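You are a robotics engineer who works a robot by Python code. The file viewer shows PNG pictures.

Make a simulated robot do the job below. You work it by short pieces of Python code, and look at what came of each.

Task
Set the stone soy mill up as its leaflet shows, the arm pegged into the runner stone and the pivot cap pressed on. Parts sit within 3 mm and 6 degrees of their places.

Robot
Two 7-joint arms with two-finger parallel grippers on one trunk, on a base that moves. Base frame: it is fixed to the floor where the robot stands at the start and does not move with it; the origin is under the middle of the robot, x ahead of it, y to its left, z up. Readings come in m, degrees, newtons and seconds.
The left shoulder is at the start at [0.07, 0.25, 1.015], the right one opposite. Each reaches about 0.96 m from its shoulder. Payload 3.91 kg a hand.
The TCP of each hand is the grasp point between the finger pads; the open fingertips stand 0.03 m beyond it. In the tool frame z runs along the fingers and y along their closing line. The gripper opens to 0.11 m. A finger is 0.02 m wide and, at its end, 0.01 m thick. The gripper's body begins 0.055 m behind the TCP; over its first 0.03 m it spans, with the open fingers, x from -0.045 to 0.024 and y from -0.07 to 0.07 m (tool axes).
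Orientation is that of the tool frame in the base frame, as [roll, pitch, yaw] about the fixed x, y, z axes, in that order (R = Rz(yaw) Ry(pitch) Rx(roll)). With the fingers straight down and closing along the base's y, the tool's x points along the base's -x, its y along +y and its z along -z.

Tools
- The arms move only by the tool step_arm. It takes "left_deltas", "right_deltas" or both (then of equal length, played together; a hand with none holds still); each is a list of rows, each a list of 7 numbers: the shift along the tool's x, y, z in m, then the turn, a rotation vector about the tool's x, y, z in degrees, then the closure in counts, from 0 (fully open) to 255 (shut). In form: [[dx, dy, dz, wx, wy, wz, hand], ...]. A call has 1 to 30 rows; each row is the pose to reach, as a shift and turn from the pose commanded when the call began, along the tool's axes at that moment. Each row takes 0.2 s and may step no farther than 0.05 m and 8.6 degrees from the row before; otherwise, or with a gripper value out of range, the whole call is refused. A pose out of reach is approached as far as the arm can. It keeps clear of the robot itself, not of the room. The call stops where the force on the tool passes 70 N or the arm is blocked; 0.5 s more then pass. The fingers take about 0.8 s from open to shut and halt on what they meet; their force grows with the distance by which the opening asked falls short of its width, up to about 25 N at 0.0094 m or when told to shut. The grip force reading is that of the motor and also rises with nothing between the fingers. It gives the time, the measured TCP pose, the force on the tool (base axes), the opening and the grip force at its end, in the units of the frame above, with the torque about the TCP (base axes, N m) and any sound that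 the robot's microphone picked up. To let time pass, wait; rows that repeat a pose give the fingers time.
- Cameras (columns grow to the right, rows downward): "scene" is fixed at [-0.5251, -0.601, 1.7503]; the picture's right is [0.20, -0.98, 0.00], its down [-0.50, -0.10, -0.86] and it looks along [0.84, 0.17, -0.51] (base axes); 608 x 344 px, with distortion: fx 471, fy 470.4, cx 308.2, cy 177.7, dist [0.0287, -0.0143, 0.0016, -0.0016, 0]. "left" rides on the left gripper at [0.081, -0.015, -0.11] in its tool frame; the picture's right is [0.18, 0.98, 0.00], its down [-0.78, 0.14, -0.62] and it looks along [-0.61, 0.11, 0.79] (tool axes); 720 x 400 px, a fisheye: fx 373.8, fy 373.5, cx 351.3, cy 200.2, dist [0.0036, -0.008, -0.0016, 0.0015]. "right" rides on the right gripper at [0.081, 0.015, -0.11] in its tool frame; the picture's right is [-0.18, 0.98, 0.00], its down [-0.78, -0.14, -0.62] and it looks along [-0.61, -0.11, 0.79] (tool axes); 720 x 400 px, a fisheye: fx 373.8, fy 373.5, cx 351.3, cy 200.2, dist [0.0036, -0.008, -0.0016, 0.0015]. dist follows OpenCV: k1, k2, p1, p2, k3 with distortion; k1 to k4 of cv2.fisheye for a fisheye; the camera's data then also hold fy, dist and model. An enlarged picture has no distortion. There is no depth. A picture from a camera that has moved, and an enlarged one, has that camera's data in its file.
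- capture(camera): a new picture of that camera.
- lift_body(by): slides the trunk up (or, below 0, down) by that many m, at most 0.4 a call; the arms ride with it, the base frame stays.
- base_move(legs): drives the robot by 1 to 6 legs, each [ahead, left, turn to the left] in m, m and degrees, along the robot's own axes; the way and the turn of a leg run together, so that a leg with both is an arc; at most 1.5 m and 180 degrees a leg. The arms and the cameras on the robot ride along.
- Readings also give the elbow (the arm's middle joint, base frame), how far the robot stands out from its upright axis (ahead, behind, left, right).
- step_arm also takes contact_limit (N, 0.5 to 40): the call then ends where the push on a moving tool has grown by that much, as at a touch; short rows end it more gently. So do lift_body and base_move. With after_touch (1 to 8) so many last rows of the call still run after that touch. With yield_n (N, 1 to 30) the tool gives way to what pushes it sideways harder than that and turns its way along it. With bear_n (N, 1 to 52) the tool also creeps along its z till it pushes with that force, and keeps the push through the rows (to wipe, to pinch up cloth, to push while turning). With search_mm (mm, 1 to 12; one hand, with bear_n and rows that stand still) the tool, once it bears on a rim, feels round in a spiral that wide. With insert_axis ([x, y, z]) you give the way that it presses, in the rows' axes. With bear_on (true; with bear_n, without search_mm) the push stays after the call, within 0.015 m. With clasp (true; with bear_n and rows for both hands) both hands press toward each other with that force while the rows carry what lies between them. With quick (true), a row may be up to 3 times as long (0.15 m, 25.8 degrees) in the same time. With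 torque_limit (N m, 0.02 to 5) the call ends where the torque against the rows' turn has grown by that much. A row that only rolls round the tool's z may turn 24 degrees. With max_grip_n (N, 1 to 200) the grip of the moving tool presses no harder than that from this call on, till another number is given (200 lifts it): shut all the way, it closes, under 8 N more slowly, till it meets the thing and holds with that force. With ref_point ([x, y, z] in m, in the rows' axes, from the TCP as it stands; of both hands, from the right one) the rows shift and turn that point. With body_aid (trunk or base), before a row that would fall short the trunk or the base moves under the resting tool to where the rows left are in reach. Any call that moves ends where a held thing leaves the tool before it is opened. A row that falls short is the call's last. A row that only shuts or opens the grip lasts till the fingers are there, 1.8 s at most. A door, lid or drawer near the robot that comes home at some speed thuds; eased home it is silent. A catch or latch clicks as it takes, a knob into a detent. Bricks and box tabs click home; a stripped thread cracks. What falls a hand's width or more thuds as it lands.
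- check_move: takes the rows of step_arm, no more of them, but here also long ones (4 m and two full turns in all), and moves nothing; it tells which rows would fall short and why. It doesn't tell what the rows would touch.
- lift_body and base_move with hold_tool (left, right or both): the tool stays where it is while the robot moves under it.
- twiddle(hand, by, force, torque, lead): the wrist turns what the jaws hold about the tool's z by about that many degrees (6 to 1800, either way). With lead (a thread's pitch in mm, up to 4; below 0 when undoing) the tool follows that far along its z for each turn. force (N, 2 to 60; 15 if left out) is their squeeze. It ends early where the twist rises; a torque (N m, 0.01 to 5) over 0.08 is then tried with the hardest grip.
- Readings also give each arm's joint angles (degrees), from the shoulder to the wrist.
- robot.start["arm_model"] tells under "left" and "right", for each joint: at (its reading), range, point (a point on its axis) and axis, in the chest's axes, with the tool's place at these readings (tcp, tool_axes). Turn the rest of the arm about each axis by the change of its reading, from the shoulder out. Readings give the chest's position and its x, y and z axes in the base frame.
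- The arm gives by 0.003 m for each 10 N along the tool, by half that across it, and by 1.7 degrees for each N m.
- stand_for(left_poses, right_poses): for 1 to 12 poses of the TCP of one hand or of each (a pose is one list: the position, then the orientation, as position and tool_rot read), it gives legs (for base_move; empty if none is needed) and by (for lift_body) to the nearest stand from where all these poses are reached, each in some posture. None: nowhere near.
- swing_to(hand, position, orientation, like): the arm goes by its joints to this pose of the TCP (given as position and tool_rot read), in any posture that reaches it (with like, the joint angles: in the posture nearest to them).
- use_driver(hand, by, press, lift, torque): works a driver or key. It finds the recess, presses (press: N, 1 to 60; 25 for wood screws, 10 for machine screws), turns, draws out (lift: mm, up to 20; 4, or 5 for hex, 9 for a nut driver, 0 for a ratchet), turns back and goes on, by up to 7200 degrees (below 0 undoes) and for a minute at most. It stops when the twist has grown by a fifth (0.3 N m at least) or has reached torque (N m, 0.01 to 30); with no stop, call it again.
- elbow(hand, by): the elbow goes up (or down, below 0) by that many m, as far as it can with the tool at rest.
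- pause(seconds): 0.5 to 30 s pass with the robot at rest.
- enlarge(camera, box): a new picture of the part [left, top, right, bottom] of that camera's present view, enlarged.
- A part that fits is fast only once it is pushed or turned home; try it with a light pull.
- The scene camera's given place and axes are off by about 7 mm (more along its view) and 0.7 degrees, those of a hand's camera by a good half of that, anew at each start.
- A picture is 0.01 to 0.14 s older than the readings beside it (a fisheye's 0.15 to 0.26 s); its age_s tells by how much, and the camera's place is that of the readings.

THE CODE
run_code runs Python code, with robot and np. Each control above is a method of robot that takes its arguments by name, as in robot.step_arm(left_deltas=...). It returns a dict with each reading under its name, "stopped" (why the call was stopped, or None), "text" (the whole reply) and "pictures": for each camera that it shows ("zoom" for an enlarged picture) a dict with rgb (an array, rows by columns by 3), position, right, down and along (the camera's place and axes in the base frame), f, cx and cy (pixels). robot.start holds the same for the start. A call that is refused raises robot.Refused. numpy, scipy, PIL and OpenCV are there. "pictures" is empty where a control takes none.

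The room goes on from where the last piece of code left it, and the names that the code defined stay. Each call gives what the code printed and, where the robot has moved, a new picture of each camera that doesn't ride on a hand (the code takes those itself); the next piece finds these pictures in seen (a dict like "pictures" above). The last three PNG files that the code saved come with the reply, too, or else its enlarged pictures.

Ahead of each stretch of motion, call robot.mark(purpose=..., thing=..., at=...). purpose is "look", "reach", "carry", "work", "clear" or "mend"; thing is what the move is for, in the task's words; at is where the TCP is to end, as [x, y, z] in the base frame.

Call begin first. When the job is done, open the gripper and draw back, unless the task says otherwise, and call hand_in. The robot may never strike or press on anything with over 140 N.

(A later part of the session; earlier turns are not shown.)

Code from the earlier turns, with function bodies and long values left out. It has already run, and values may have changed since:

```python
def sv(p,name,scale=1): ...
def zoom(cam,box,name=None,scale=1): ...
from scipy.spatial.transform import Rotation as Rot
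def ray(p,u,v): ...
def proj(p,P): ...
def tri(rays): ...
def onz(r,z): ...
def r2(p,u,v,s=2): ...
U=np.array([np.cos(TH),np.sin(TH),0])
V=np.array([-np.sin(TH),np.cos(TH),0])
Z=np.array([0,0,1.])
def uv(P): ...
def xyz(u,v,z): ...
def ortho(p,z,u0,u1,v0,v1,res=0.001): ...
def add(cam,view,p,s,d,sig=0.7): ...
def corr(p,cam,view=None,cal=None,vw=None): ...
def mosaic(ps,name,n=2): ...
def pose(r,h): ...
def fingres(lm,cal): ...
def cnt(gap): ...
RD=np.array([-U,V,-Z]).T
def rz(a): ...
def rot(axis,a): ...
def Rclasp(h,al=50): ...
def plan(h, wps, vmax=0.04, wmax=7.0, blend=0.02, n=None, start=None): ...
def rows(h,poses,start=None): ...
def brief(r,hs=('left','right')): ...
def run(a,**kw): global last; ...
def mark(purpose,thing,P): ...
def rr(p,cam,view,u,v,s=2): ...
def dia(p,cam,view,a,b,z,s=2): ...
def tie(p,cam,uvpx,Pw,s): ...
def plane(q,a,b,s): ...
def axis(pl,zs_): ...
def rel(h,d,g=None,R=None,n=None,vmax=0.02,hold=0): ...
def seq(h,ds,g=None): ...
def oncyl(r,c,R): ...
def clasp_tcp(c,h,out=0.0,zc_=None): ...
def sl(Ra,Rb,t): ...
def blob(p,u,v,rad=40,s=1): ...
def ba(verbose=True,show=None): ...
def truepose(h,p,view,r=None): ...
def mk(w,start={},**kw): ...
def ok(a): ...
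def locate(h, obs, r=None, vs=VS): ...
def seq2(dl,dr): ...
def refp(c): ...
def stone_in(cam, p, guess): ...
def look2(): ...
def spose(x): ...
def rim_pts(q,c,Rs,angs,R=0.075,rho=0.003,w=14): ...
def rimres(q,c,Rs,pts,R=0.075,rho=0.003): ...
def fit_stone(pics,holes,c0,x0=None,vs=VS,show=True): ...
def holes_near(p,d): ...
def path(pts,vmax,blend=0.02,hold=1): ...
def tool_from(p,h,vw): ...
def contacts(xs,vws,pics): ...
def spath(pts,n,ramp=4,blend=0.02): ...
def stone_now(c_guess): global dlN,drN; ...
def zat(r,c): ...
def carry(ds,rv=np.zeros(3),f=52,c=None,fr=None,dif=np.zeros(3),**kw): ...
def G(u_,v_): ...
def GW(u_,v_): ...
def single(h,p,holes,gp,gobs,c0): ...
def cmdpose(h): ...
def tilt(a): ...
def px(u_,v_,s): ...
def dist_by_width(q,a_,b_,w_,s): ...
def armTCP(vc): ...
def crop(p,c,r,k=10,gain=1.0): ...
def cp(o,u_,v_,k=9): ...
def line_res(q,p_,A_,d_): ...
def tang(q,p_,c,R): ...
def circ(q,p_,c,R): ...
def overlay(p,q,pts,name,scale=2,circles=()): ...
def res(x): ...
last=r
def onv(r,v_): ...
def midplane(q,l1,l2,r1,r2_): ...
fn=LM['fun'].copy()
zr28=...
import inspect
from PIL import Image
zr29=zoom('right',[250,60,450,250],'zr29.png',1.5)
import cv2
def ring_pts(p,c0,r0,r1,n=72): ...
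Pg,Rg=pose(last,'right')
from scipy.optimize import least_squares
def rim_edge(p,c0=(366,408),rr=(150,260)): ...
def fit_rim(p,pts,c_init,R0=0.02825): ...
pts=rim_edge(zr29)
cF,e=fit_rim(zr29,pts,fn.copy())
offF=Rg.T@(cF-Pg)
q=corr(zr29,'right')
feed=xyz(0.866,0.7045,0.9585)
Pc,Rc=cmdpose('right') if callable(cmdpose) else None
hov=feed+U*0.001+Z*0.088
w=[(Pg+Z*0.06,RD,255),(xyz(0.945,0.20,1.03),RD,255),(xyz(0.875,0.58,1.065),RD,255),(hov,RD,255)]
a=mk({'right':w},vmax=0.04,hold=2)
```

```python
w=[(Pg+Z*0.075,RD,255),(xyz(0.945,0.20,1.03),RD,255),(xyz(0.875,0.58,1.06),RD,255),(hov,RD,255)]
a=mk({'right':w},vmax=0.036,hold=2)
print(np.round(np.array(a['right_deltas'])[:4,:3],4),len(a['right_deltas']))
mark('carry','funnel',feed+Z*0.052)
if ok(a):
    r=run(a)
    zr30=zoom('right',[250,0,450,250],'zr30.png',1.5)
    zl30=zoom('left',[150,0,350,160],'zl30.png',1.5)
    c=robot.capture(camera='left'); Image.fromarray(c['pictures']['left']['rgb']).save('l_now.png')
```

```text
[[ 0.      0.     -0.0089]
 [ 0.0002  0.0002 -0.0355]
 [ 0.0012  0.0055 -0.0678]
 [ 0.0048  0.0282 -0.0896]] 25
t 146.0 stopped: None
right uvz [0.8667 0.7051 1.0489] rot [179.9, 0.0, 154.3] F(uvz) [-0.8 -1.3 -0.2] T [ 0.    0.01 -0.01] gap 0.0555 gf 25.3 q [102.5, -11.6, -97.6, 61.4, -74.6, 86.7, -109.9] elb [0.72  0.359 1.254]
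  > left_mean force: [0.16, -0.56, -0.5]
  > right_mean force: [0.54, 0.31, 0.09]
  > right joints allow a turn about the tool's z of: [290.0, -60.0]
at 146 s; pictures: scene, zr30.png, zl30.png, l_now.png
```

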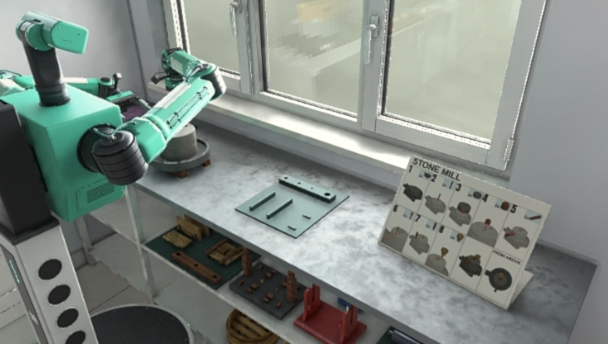

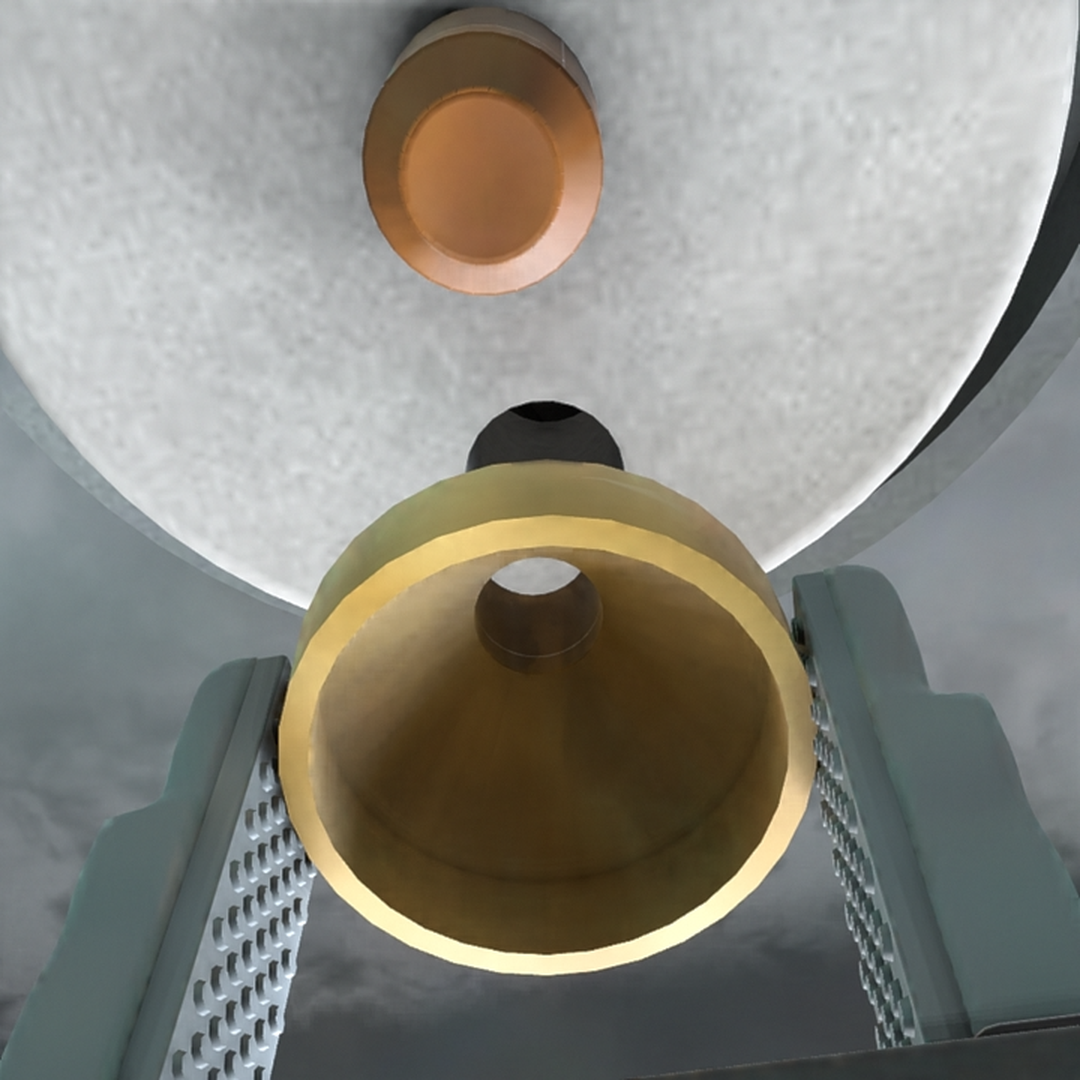

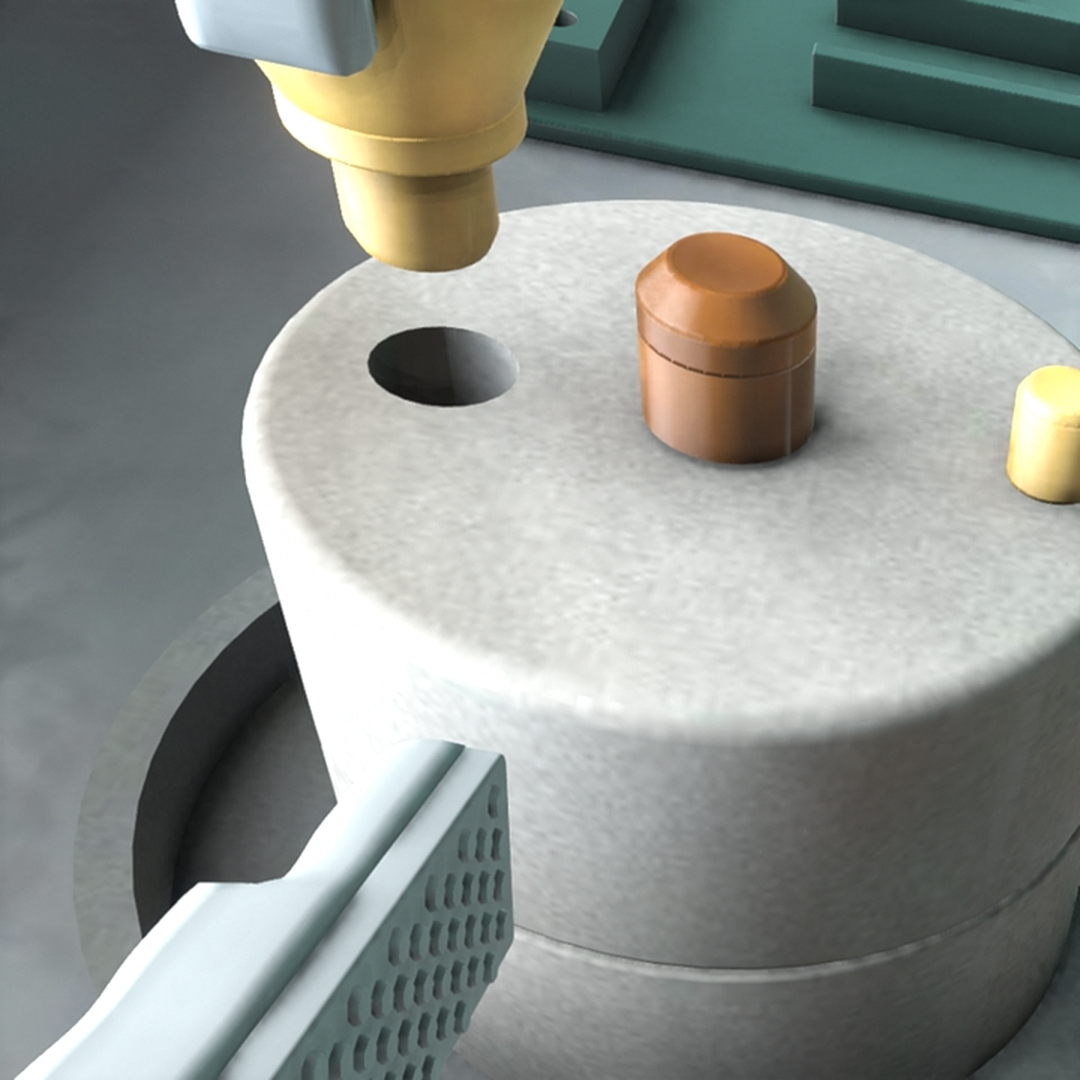

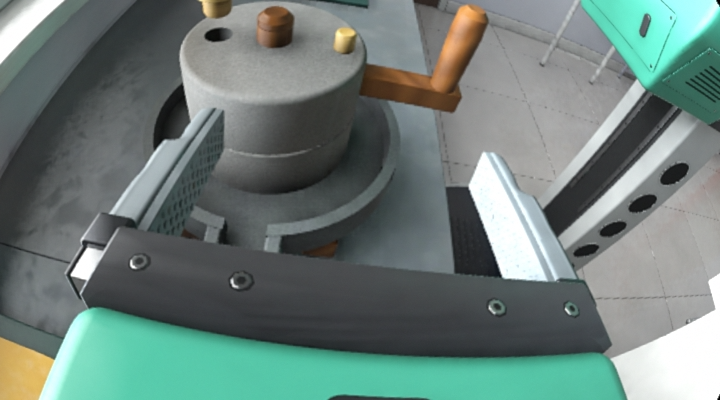

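```python
ql,e=tie(zl30,'left',(443.5,366),feed,1.5); print('tie l',e)
# spout axis in left cam
def onvv(r,v): 
    o,d=r; return o+d*((xyz(0,v,0)-o)@V)/(d@V)
for px in [(413.5,165),(421,230),(400,118)]:
    print(px, uv(onvv(r2(ql,*px,1.5),0.7045))-uv(feed))
print('hole width',np.linalg.norm(onz(r2(ql,368,366,1.5),feed[2])-onz(r2(ql,519,368,1.5),feed[2])))
print('spout width',np.linalg.norm(onvv(r2(ql,343,232,1.5),0.7045)-onvv(r2(ql,499,228,1.5),0.7045)))
# right cam: hole arc
qr=corr(zr30,'right')
hp=[(547,401),(467,470),(624,470),(490,423),(604,424),(515,406),(580,408)]
def fitc(q,px,z,R0,c0,s=1.5):
    Ps=np.array([onz(r2(q,*p,s),z) for p in px])
    s_=least_squares(lambda x:(np.hypot(*(Ps[:,:2]-x).T)-R0)*1000,c0[:2],x_scale=1e-3)
    return np.r_[s_.x,z],s_.fun
hc,e=fitc(qr,hp,feed[2],0.0117,feed); print('hole in r',uv(hc),np.round(e,2))
pts=rim_edge(zr30,c0=(364,497),rr=(135,195))
Pn,Rn=pose(last,'right')
cF2,e=fit_rim(zr30,pts,Pn+Rn@offF); print('rim',uv(cF2),uv(cF2)-uv(Pn),np.round(e,1))
# throat & spout end, inner
th=[(475,612),(603,612),(538,672),(490,655),(588,650)]
for dz in (0.034,0.036,0.038):
    c_,e=fitc(qr,th,cF2[2]-dz,0.008,cF2); print('throat',dz,uv(c_)-uv(hc),np.round(e,2))
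en=[(490,575),(536,595),(581,574),(510,590),(563,590)]
for dz in (0.056,0.058,0.060):
    c_,e=fitc(qr,en,cF2[2]-dz,0.008,cF2); print('end',dz,uv(c_)-uv(hc),np.round(e,2))
print('rim-hole',uv(cF2)-uv(hc))
```

```text
tie l [ 0.001   0.0001 -0.0003]
(413.5, 165) [-0.0004  0.      0.0311]
(421, 230) [0.     0.     0.0216]
(400, 118) [0.0004 0.     0.0373]
hole width 0.02329098123815665
spout width 0.024584050832616264
hole in r [0.8666 0.7061 0.9585] [-0.06 -0.08 -0.17 -0.07  0.09  0.06  0.01]
rim [0.8666 0.7067 1.0356] [-0.0001  0.0016 -0.0133] [-0.7 -0.3 -0.3 -0.5 -0.4 -0.5 -0.5 -0.4 -0.3 -0.3 -0.3 -0.  -0.1 -0.
  0.1  0.2  0.1  0.3  0.4  0.5  0.3  0.5  0.4  0.4  0.4  0.2  0.1  0.1
 -0.3 -0.2 -0.4 -0.3 -0.3 -0.5 -0.5 -0.5 -0.4 -0.5 -0.3 -0.4 -0.2 -0.2
 -0.1  5.3  0.   0.1  5.4  5.4  0.3  0.2  0.4  0.3  0.4  0.3  0.3  2.5
  0.3  0.2  0.  -0.3]
throat 0.034 [-0.0005 -0.0006  0.0431] [-0.24  0.01 -0.06  0.19 -0.14]
throat 0.036 [ 0.0006 -0.0008  0.0411] [-0.13  0.12 -0.08  0.22 -0.11]
throat 0.038 [ 0.0017 -0.001   0.0391] [-0.02  0.23 -0.09  0.24 -0.08]
end 0.056 [-0.0002 -0.0013  0.0211] [-0.04 -0.04 -0.11  0.02  0.14]
end 0.058 [ 0.0008 -0.0015  0.0191] [-0.02 -0.06 -0.09  0.01  0.14]
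end 0.06 [ 0.0018 -0.0017  0.0171] [ 0.   -0.08 -0.07  0.    0.13]
rim-hole [-0.      0.0006  0.0771]
at 146 s; pictures: none, as the robot has not moved
```

```python
q=corr(zr28,'right')
overlay(zr28,q,[],'ov.png',1.5,circles=[(fn,0.02825),(fn-Z*0.035,0.008),(fn-Z*0.056,0.008)])
zr31=zoom('right',[315,80,395,160],'zr31.png',1.5)
zl31=zoom('left',[185,0,255,55],'zl31.png',1.5)
```

```text
at 146 s; pictures: ov.png, zr31.png, zl31.png
```

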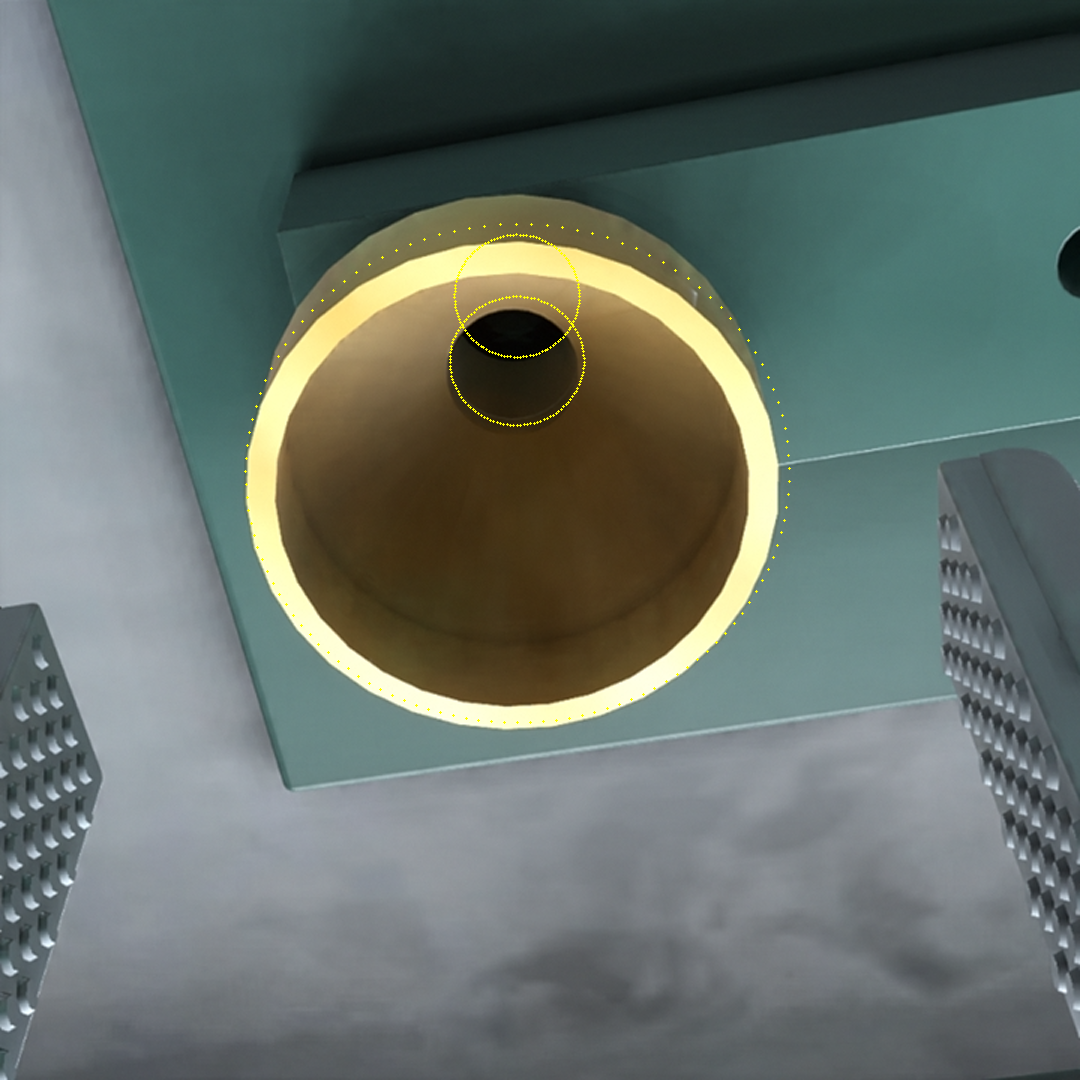

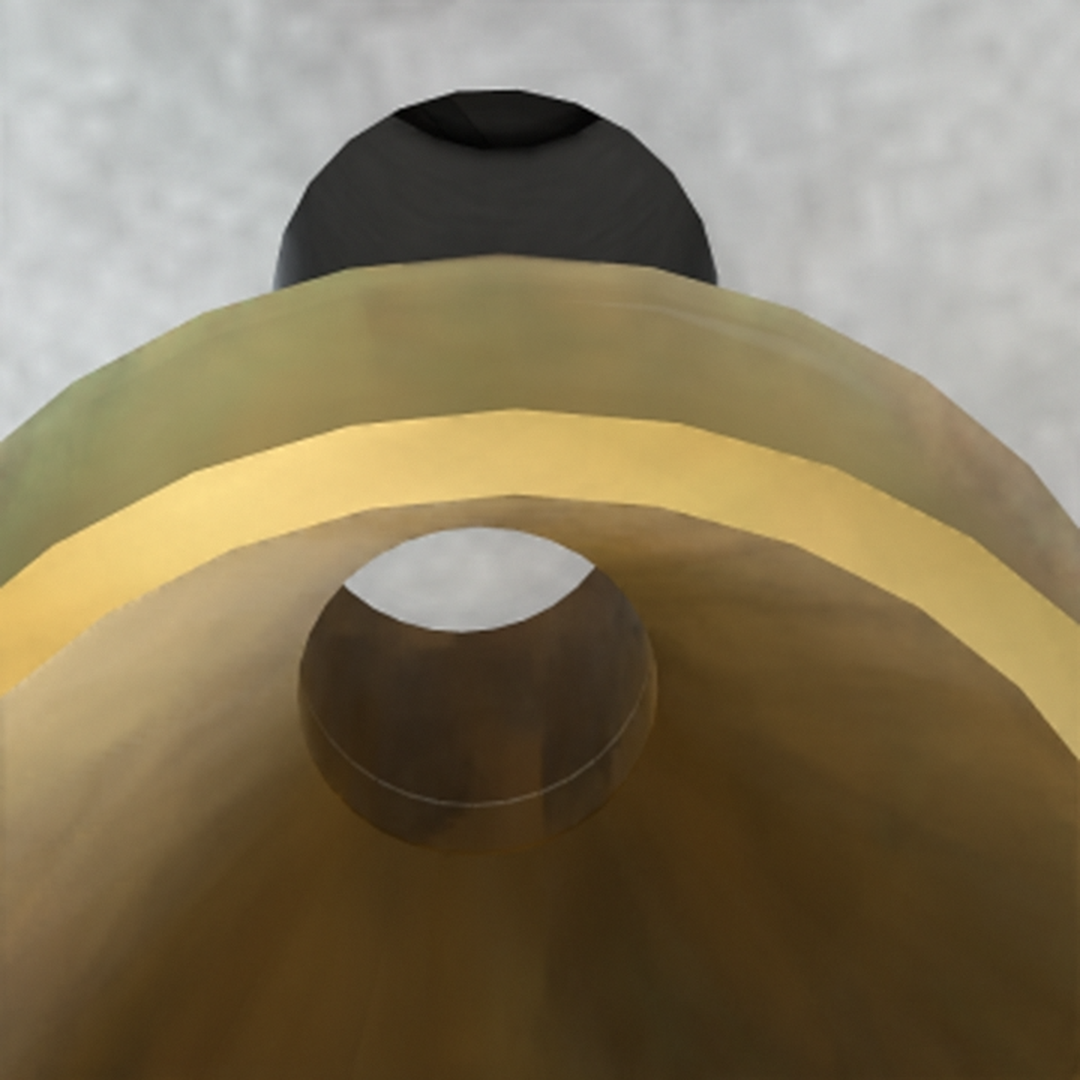

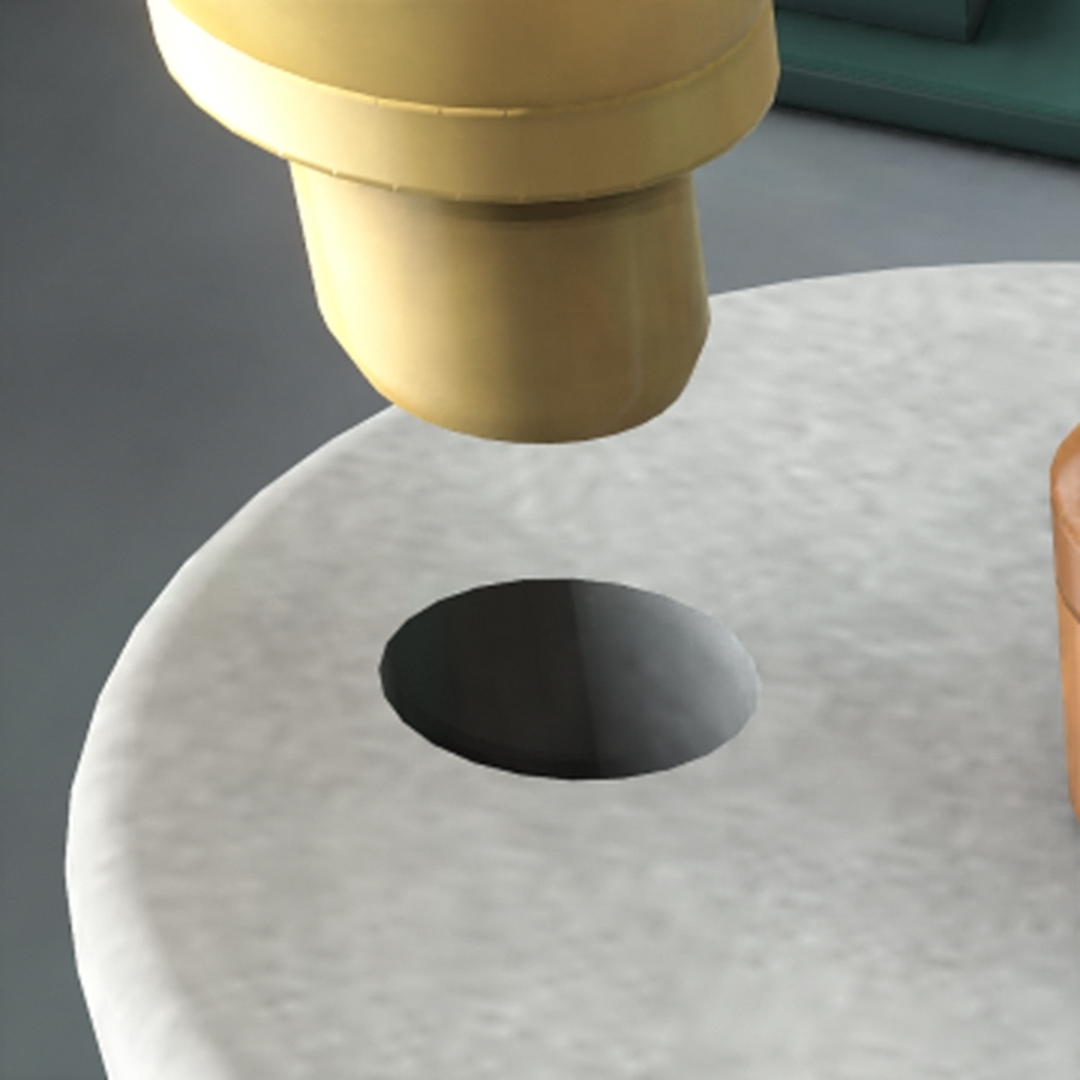

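```python
Pn,Rn=pose(last,'right')
R2=Rot.from_rotvec(U*np.radians(1.9)).as_matrix()@Rn
a=rel('right',-V*0.001-Z*0.013,R=R2,n=4,hold=2)
print(np.round(a['right_deltas'][-1],4))
r=run(a)
zr32=zoom('right',[250,0,450,250],'zr32.png',1.5)
zl32=zoom('left',[185,0,255,55],'zl32.png',1.5)
```

```text
[  0.      -0.001    0.013   -1.9     -0.0099  -0.     255.    ]
t 147.7 stopped: None
right uvz [0.8654 0.7044 1.035 ] rot [178.4, 0.2, 154.3] F(uvz) [-0.4 -0.1  0.1] T [ 0.02 -0.02  0.01] gap 0.0555 gf 25.3 q [101.3, -10.5, -97.9, 63.4, -75.4, 84.4, -109.1] elb [0.72  0.356 1.248]
  > left_mean force: [0.04, -0.13, -0.02]
  > right_mean force: [0.33, 0.22, -0.08]
  > right joints allow a turn about the tool's z of: [290.0, -60.0]
at 148 s; pictures: scene, zr32.png, zl32.png
```

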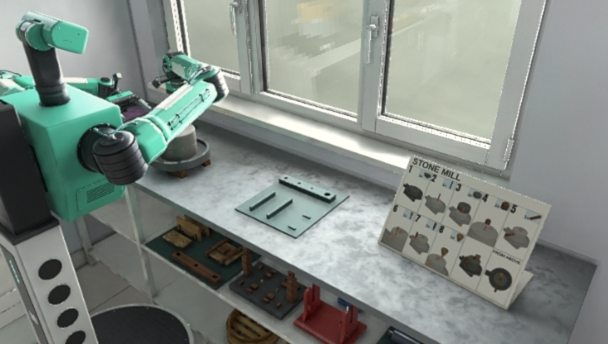

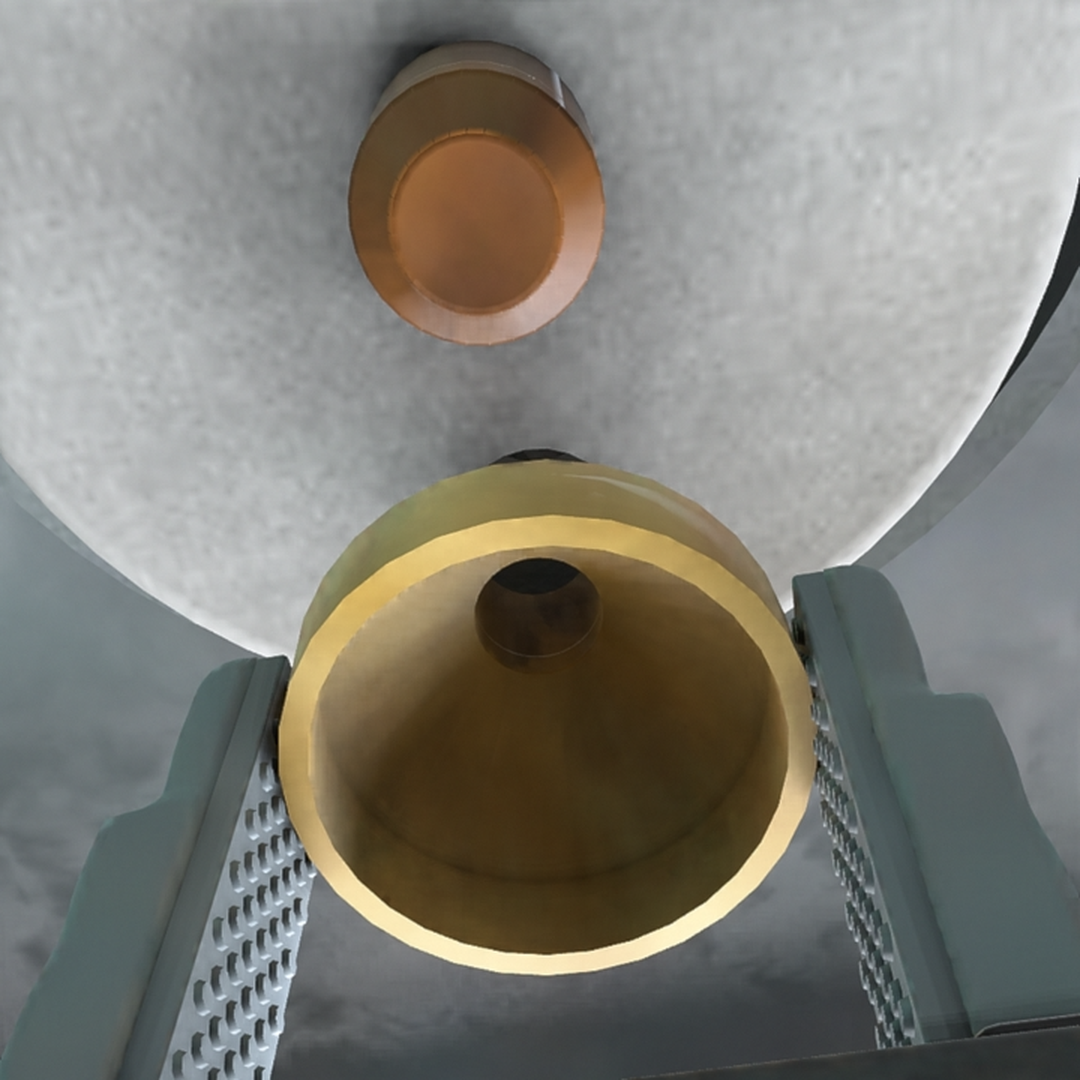

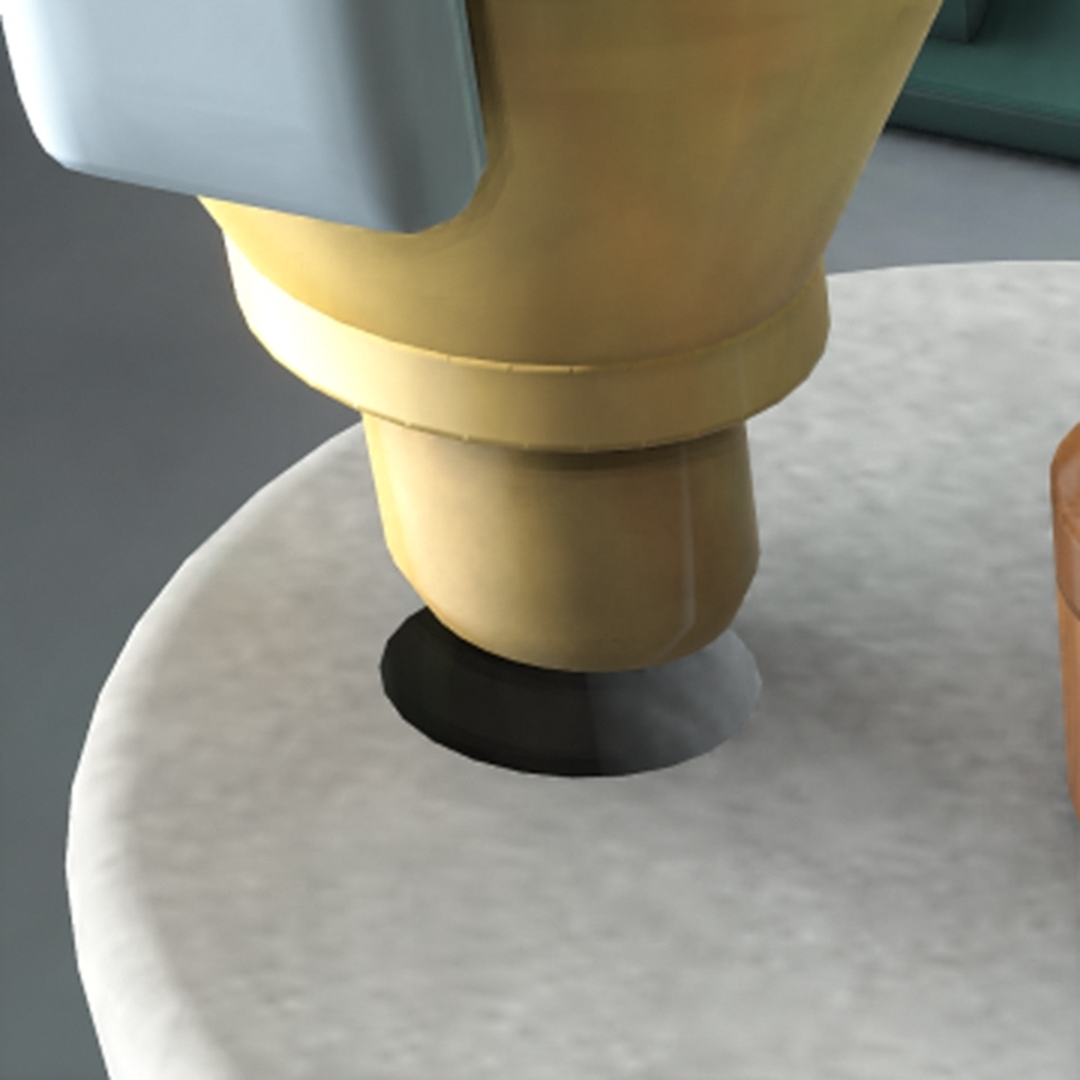

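```python
ds=[U*0.001-Z*0.002,U*0.001-Z*0.005]+[U*0.001-Z*z for z in (0.008,0.012,0.016,0.019,0.0215,0.0235,0.025,0.0265,0.028)]
r=run(seq('right',ds),contact_limit=6)
print(r['text'].split('\n')[0:2])
robot.pause(seconds=0.5)
zl33=zoom('left',[185,0,255,55],'zl33.png',1.5)
zr33=zoom('right',[250,0,450,250],'zr33.png',1.5)
```

```text
t 149.3 stopped: stopped in row 5 (right hand): the force on the tool changed by as much as was asked; the commanded pose now lies on the row's line, as far along as the tool got
right uvz [0.8641 0.7041 1.026 ] rot [178.2, 0.3, 154.3] F(uvz) [-0.4  1.3  0.5] T [0.06 0.01 0.  ] gap 0.0555 gf 25.1 q [100.6, -10.3, -98.2, 63.9, -76.0, 83.6, -108.8] elb [0.724 0.353 1.244]
  > right joints allow a turn about the tool's z of: [290.0, -60.0]
  > stopped in row 5 (right hand): the force on the tool changed by as much as was asked; the commanded pose now lies on the row's line, as far along as the tool got
['time: 149.3', 'left_position: [1.0684, 0.4602, 1.0135]']
at 150 s; pictures: scene, zl33.png, zr33.png
```

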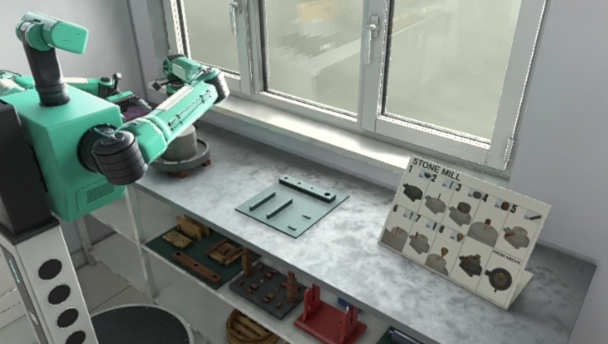

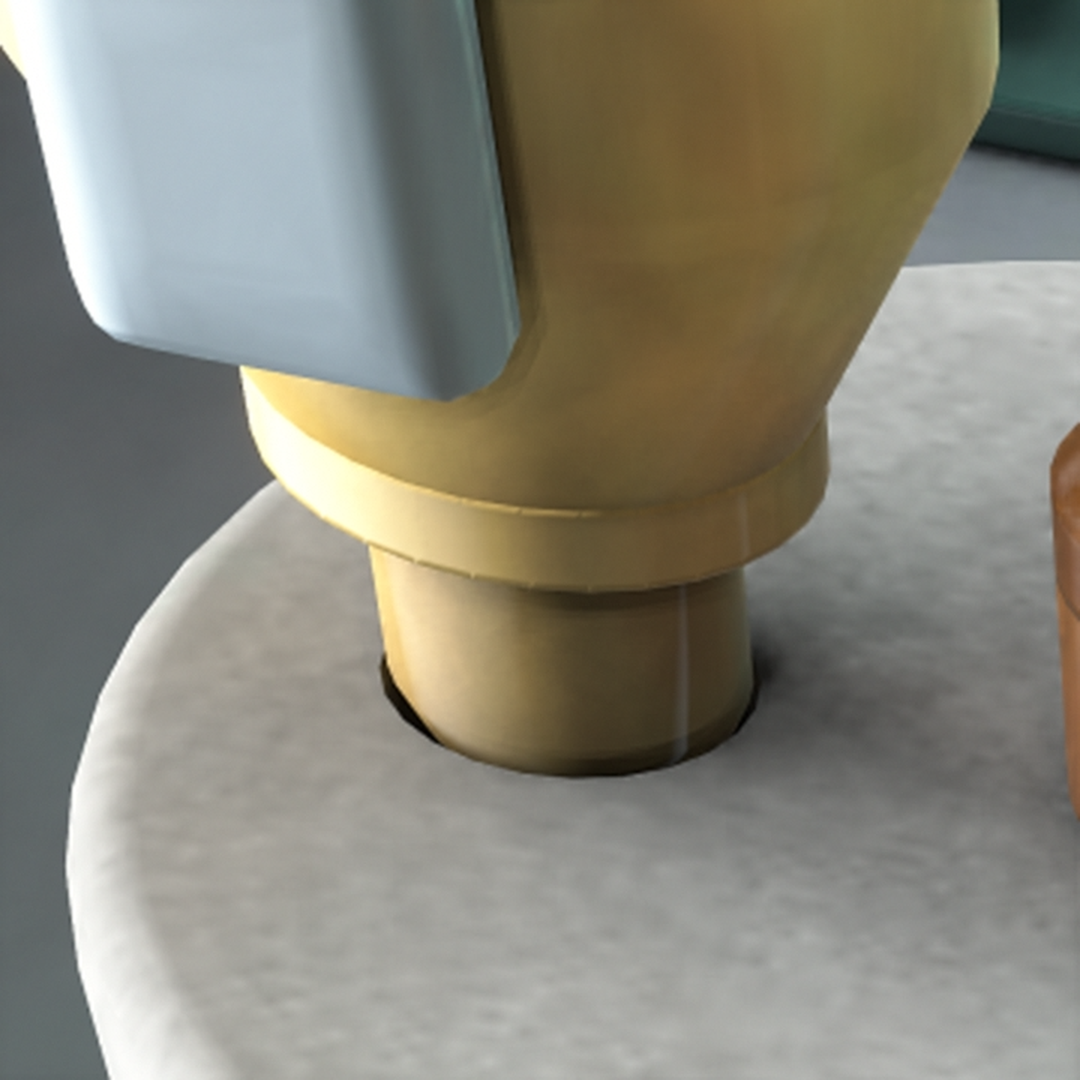

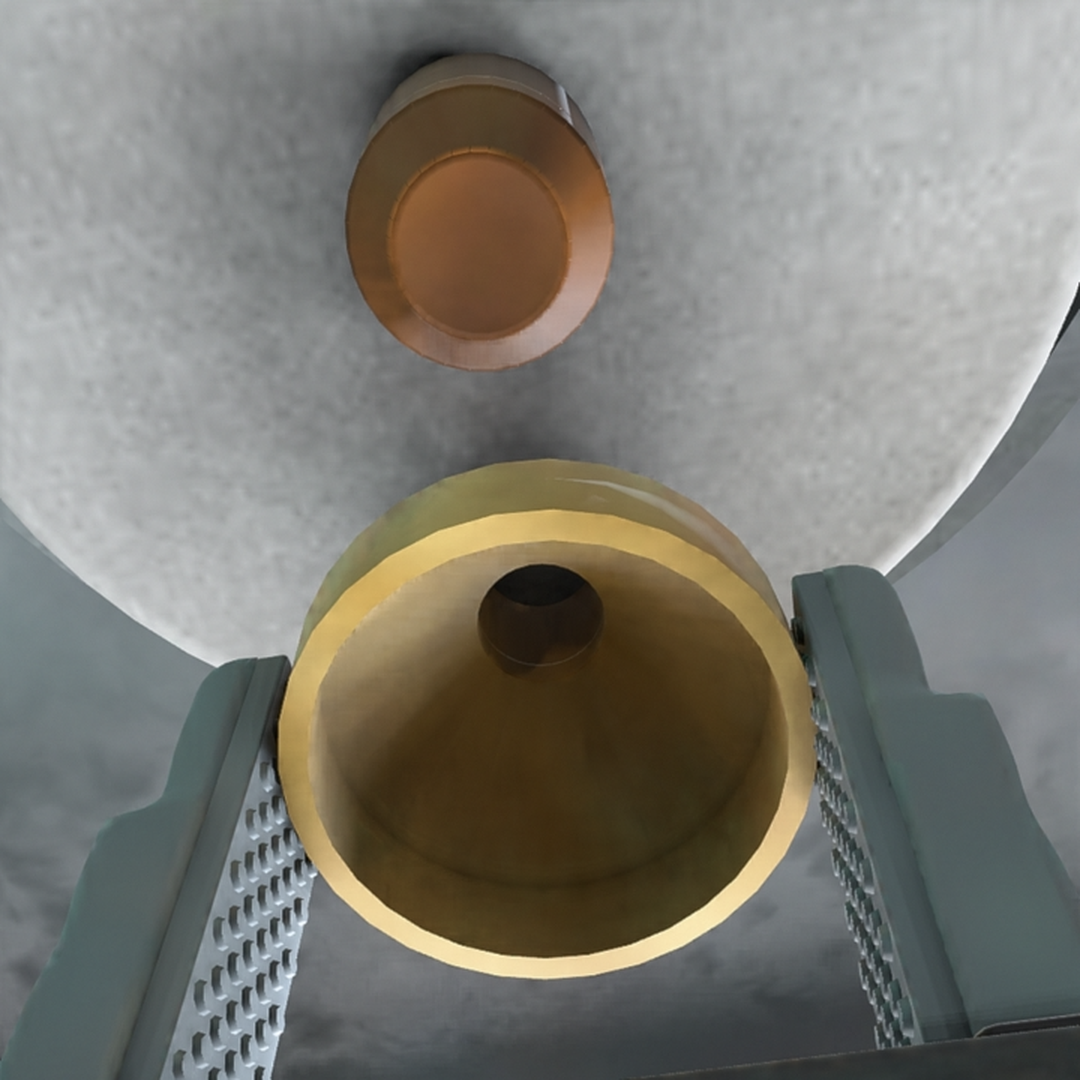

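```python
ds=[U*0.002+V*0.0003-Z*0.0005,U*0.003+V*0.0005-Z*0.002]+[U*0.0033+V*0.0005-Z*z for z in (0.004,0.007,0.010,0.012,0.0135,0.015,0.0165,0.018)]
r=run(seq('right',ds),contact_limit=8)
r=robot.pause(seconds=0.5); print(r['right_mean force'])
zl34=zoom('left',[185,0,255,55],'zl34.png',1.5)
zr34=zoom('right',[250,0,450,250],'zr34.png',1.5)
```

```text
t 152.0 stopped: None
right uvz [0.868  0.705  1.0107] rot [178.1, 0.5, 154.3] F(uvz) [-1.3  1.1  5.4] T [ 0.1  -0.02  0.02] gap 0.0553 gf 24.2 q [99.3, -10.6, -99.0, 63.2, -76.9, 82.5, -109.4] elb [0.726 0.352 1.232]
  > right joints allow a turn about the tool's z of: [290.0, -60.0]
[-0.78, 1.69, 6.08]
at 153 s; pictures: scene, zl34.png, zr34.png
```

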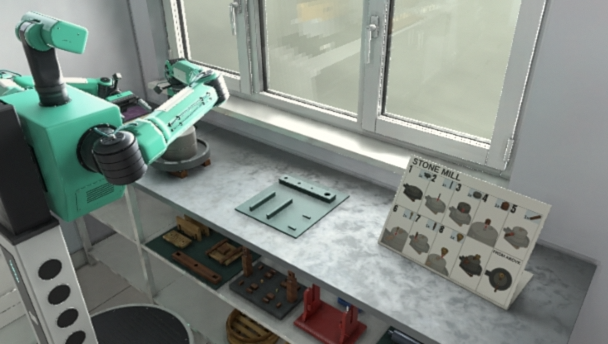

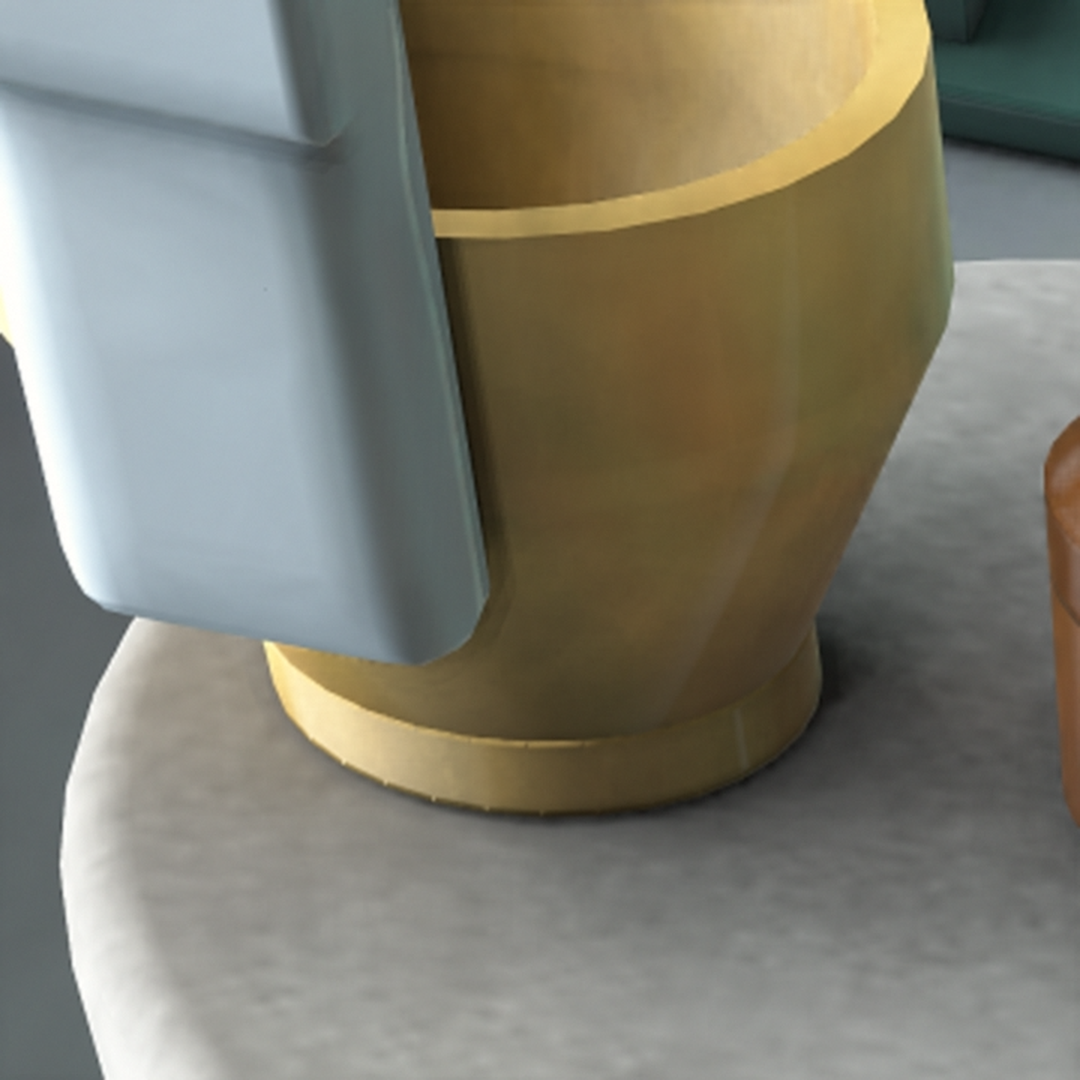

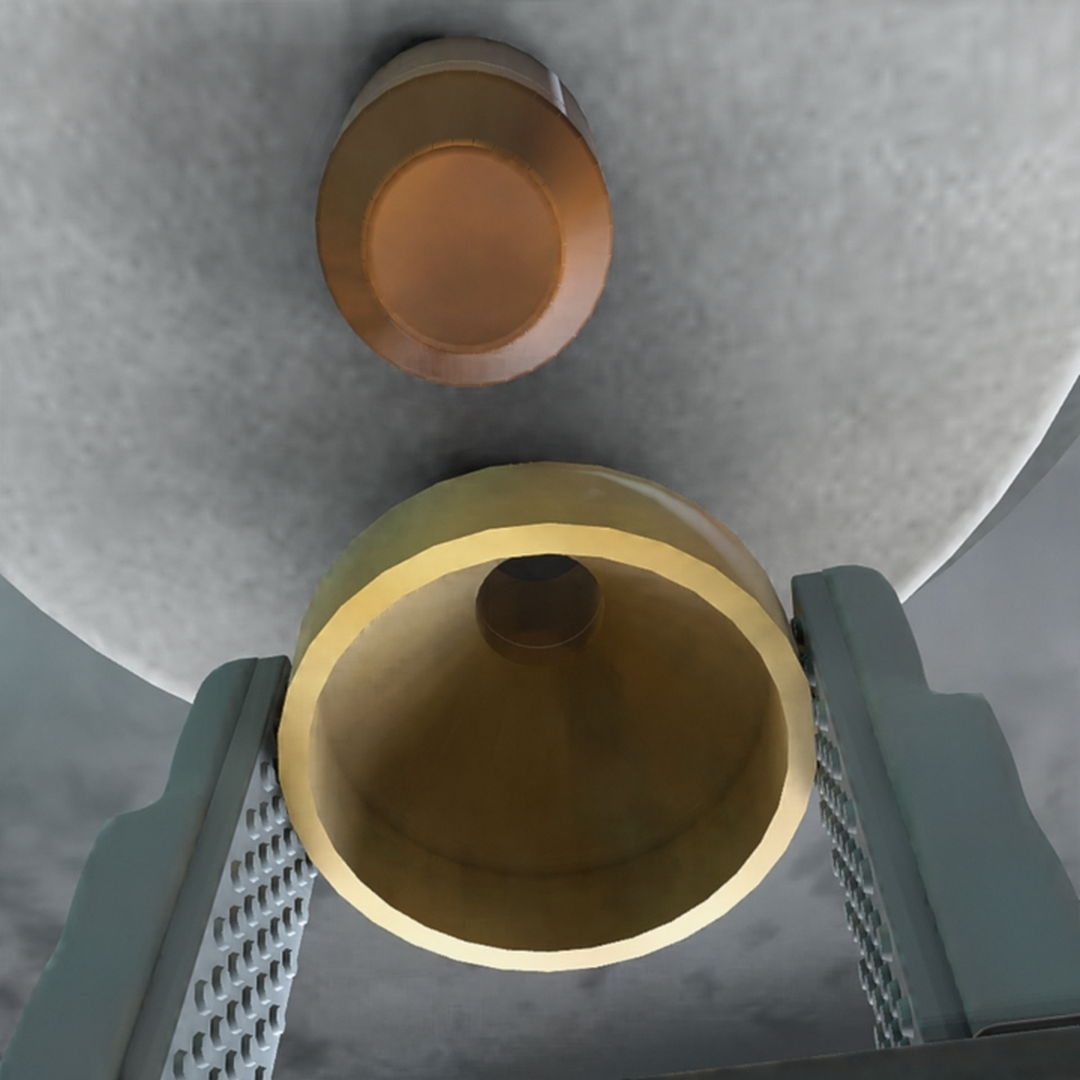

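```python
Pr,Rr=pose(last,'right'); Pl,Rl=pose(last,'left')
go=cnt(0.085)
endR=Pr+Z*0.13-V*0.03
endL=Pl+V*0.07+Z*0.06
a=mk({'right':[(Pr+Z*0.07,Rr,go),(endR,RD,0)],'left':[(endL,Rl,0)]},vmax=0.03,hold=2)
for r_ in a['right_deltas'][:4]: r_[6]=go
print(np.round(a['right_deltas'],4))
if ok(a):
    mark('clear','funnel',endR)
    r=run({'right_deltas':[[0,0,0,0,0,0,go]]})
    r=run(a)
    zl35=zoom('left',[130,0,530,400],'zl35.png',1.5)
    c=robot.capture(camera='right'); Image.fromarray(c['pictures']['right']['rgb']).save('r_now.png')
    c=robot.capture(camera='left'); Image.fromarray(c['pictures']['left']['rgb']).save('l_now.png')
```

```text
[[-0.0001  0.0002 -0.0068  0.      0.      0.     57.9545]
 [-0.0002  0.0009 -0.0274  0.      0.      0.     57.9545]
 [-0.0005  0.0007 -0.0546  0.      0.      0.     57.9545]
 [-0.0007 -0.0043 -0.0808  0.3472  0.0904  0.0563 57.9545]
 [-0.0008 -0.0143 -0.106   1.1242  0.2927  0.1823 24.    ]
 [-0.0009 -0.0228 -0.1247  1.707   0.4444  0.2768  6.    ]
 [-0.001  -0.0257 -0.1309  1.9013  0.495   0.3083  0.    ]
 [-0.001  -0.0257 -0.1309  1.9013  0.495   0.3083  0.    ]
 [-0.001  -0.0257 -0.1309  1.9013  0.495   0.3083  0.    ]]
t 153.5 stopped: None
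right uvz [0.8682 0.7051 1.0092] rot [177.9, 0.5, 154.3] F(uvz) [-0.  -1.1 -0.3] T [-0.02 -0.01  0.03] gap 0.0856 gf 0.0 q [99.3, -10.4, -98.9, 63.6, -77.0, 82.3, -109.2] elb [0.726 0.347 1.231]
  > left_mean force: [-0.17, -0.04, -0.44]
  > right_mean force: [-0.49, -0.11, 0.17]
  > right joints allow a turn about the tool's z of: [290.0, -60.0]
t 155.4 stopped: None
left uvz [0.7597 0.9523 1.0732] rot [180.0, -72.7, -116.7] F(uvz) [ 0.2 -0.2  0.3] T [-0.01 -0.02 -0.03] gap 0.1102 gf 0.1 q [66.3, 88.5, -71.5, 95.9, 162.1, -80.7, 87.3] elb [0.392 1.168 1.167]
right uvz [0.8693 0.676  1.1368] rot [179.9, -0.5, 153.9] F(uvz) [-0.2  1.1 -0.3] T [-0.01  0.03 -0.01] gap 0.1102 gf 0.0 q [108.5, -7.9, -92.5, 61.7, -71.1, 94.1, -111.5] elb [0.716 0.335 1.297]
  > left_mean force: [-0.1, -0.26, 0.22]
  > right_mean force: [-0.1, -0.33, -0.21]
  > left joints allow a turn about the tool's z of: [260.0, -80.0]
  > right joints allow a turn about the tool's z of: [300.0, -60.0]
at 155 s; pictures: scene, zl35.png, r_now.png, l_now.png
```

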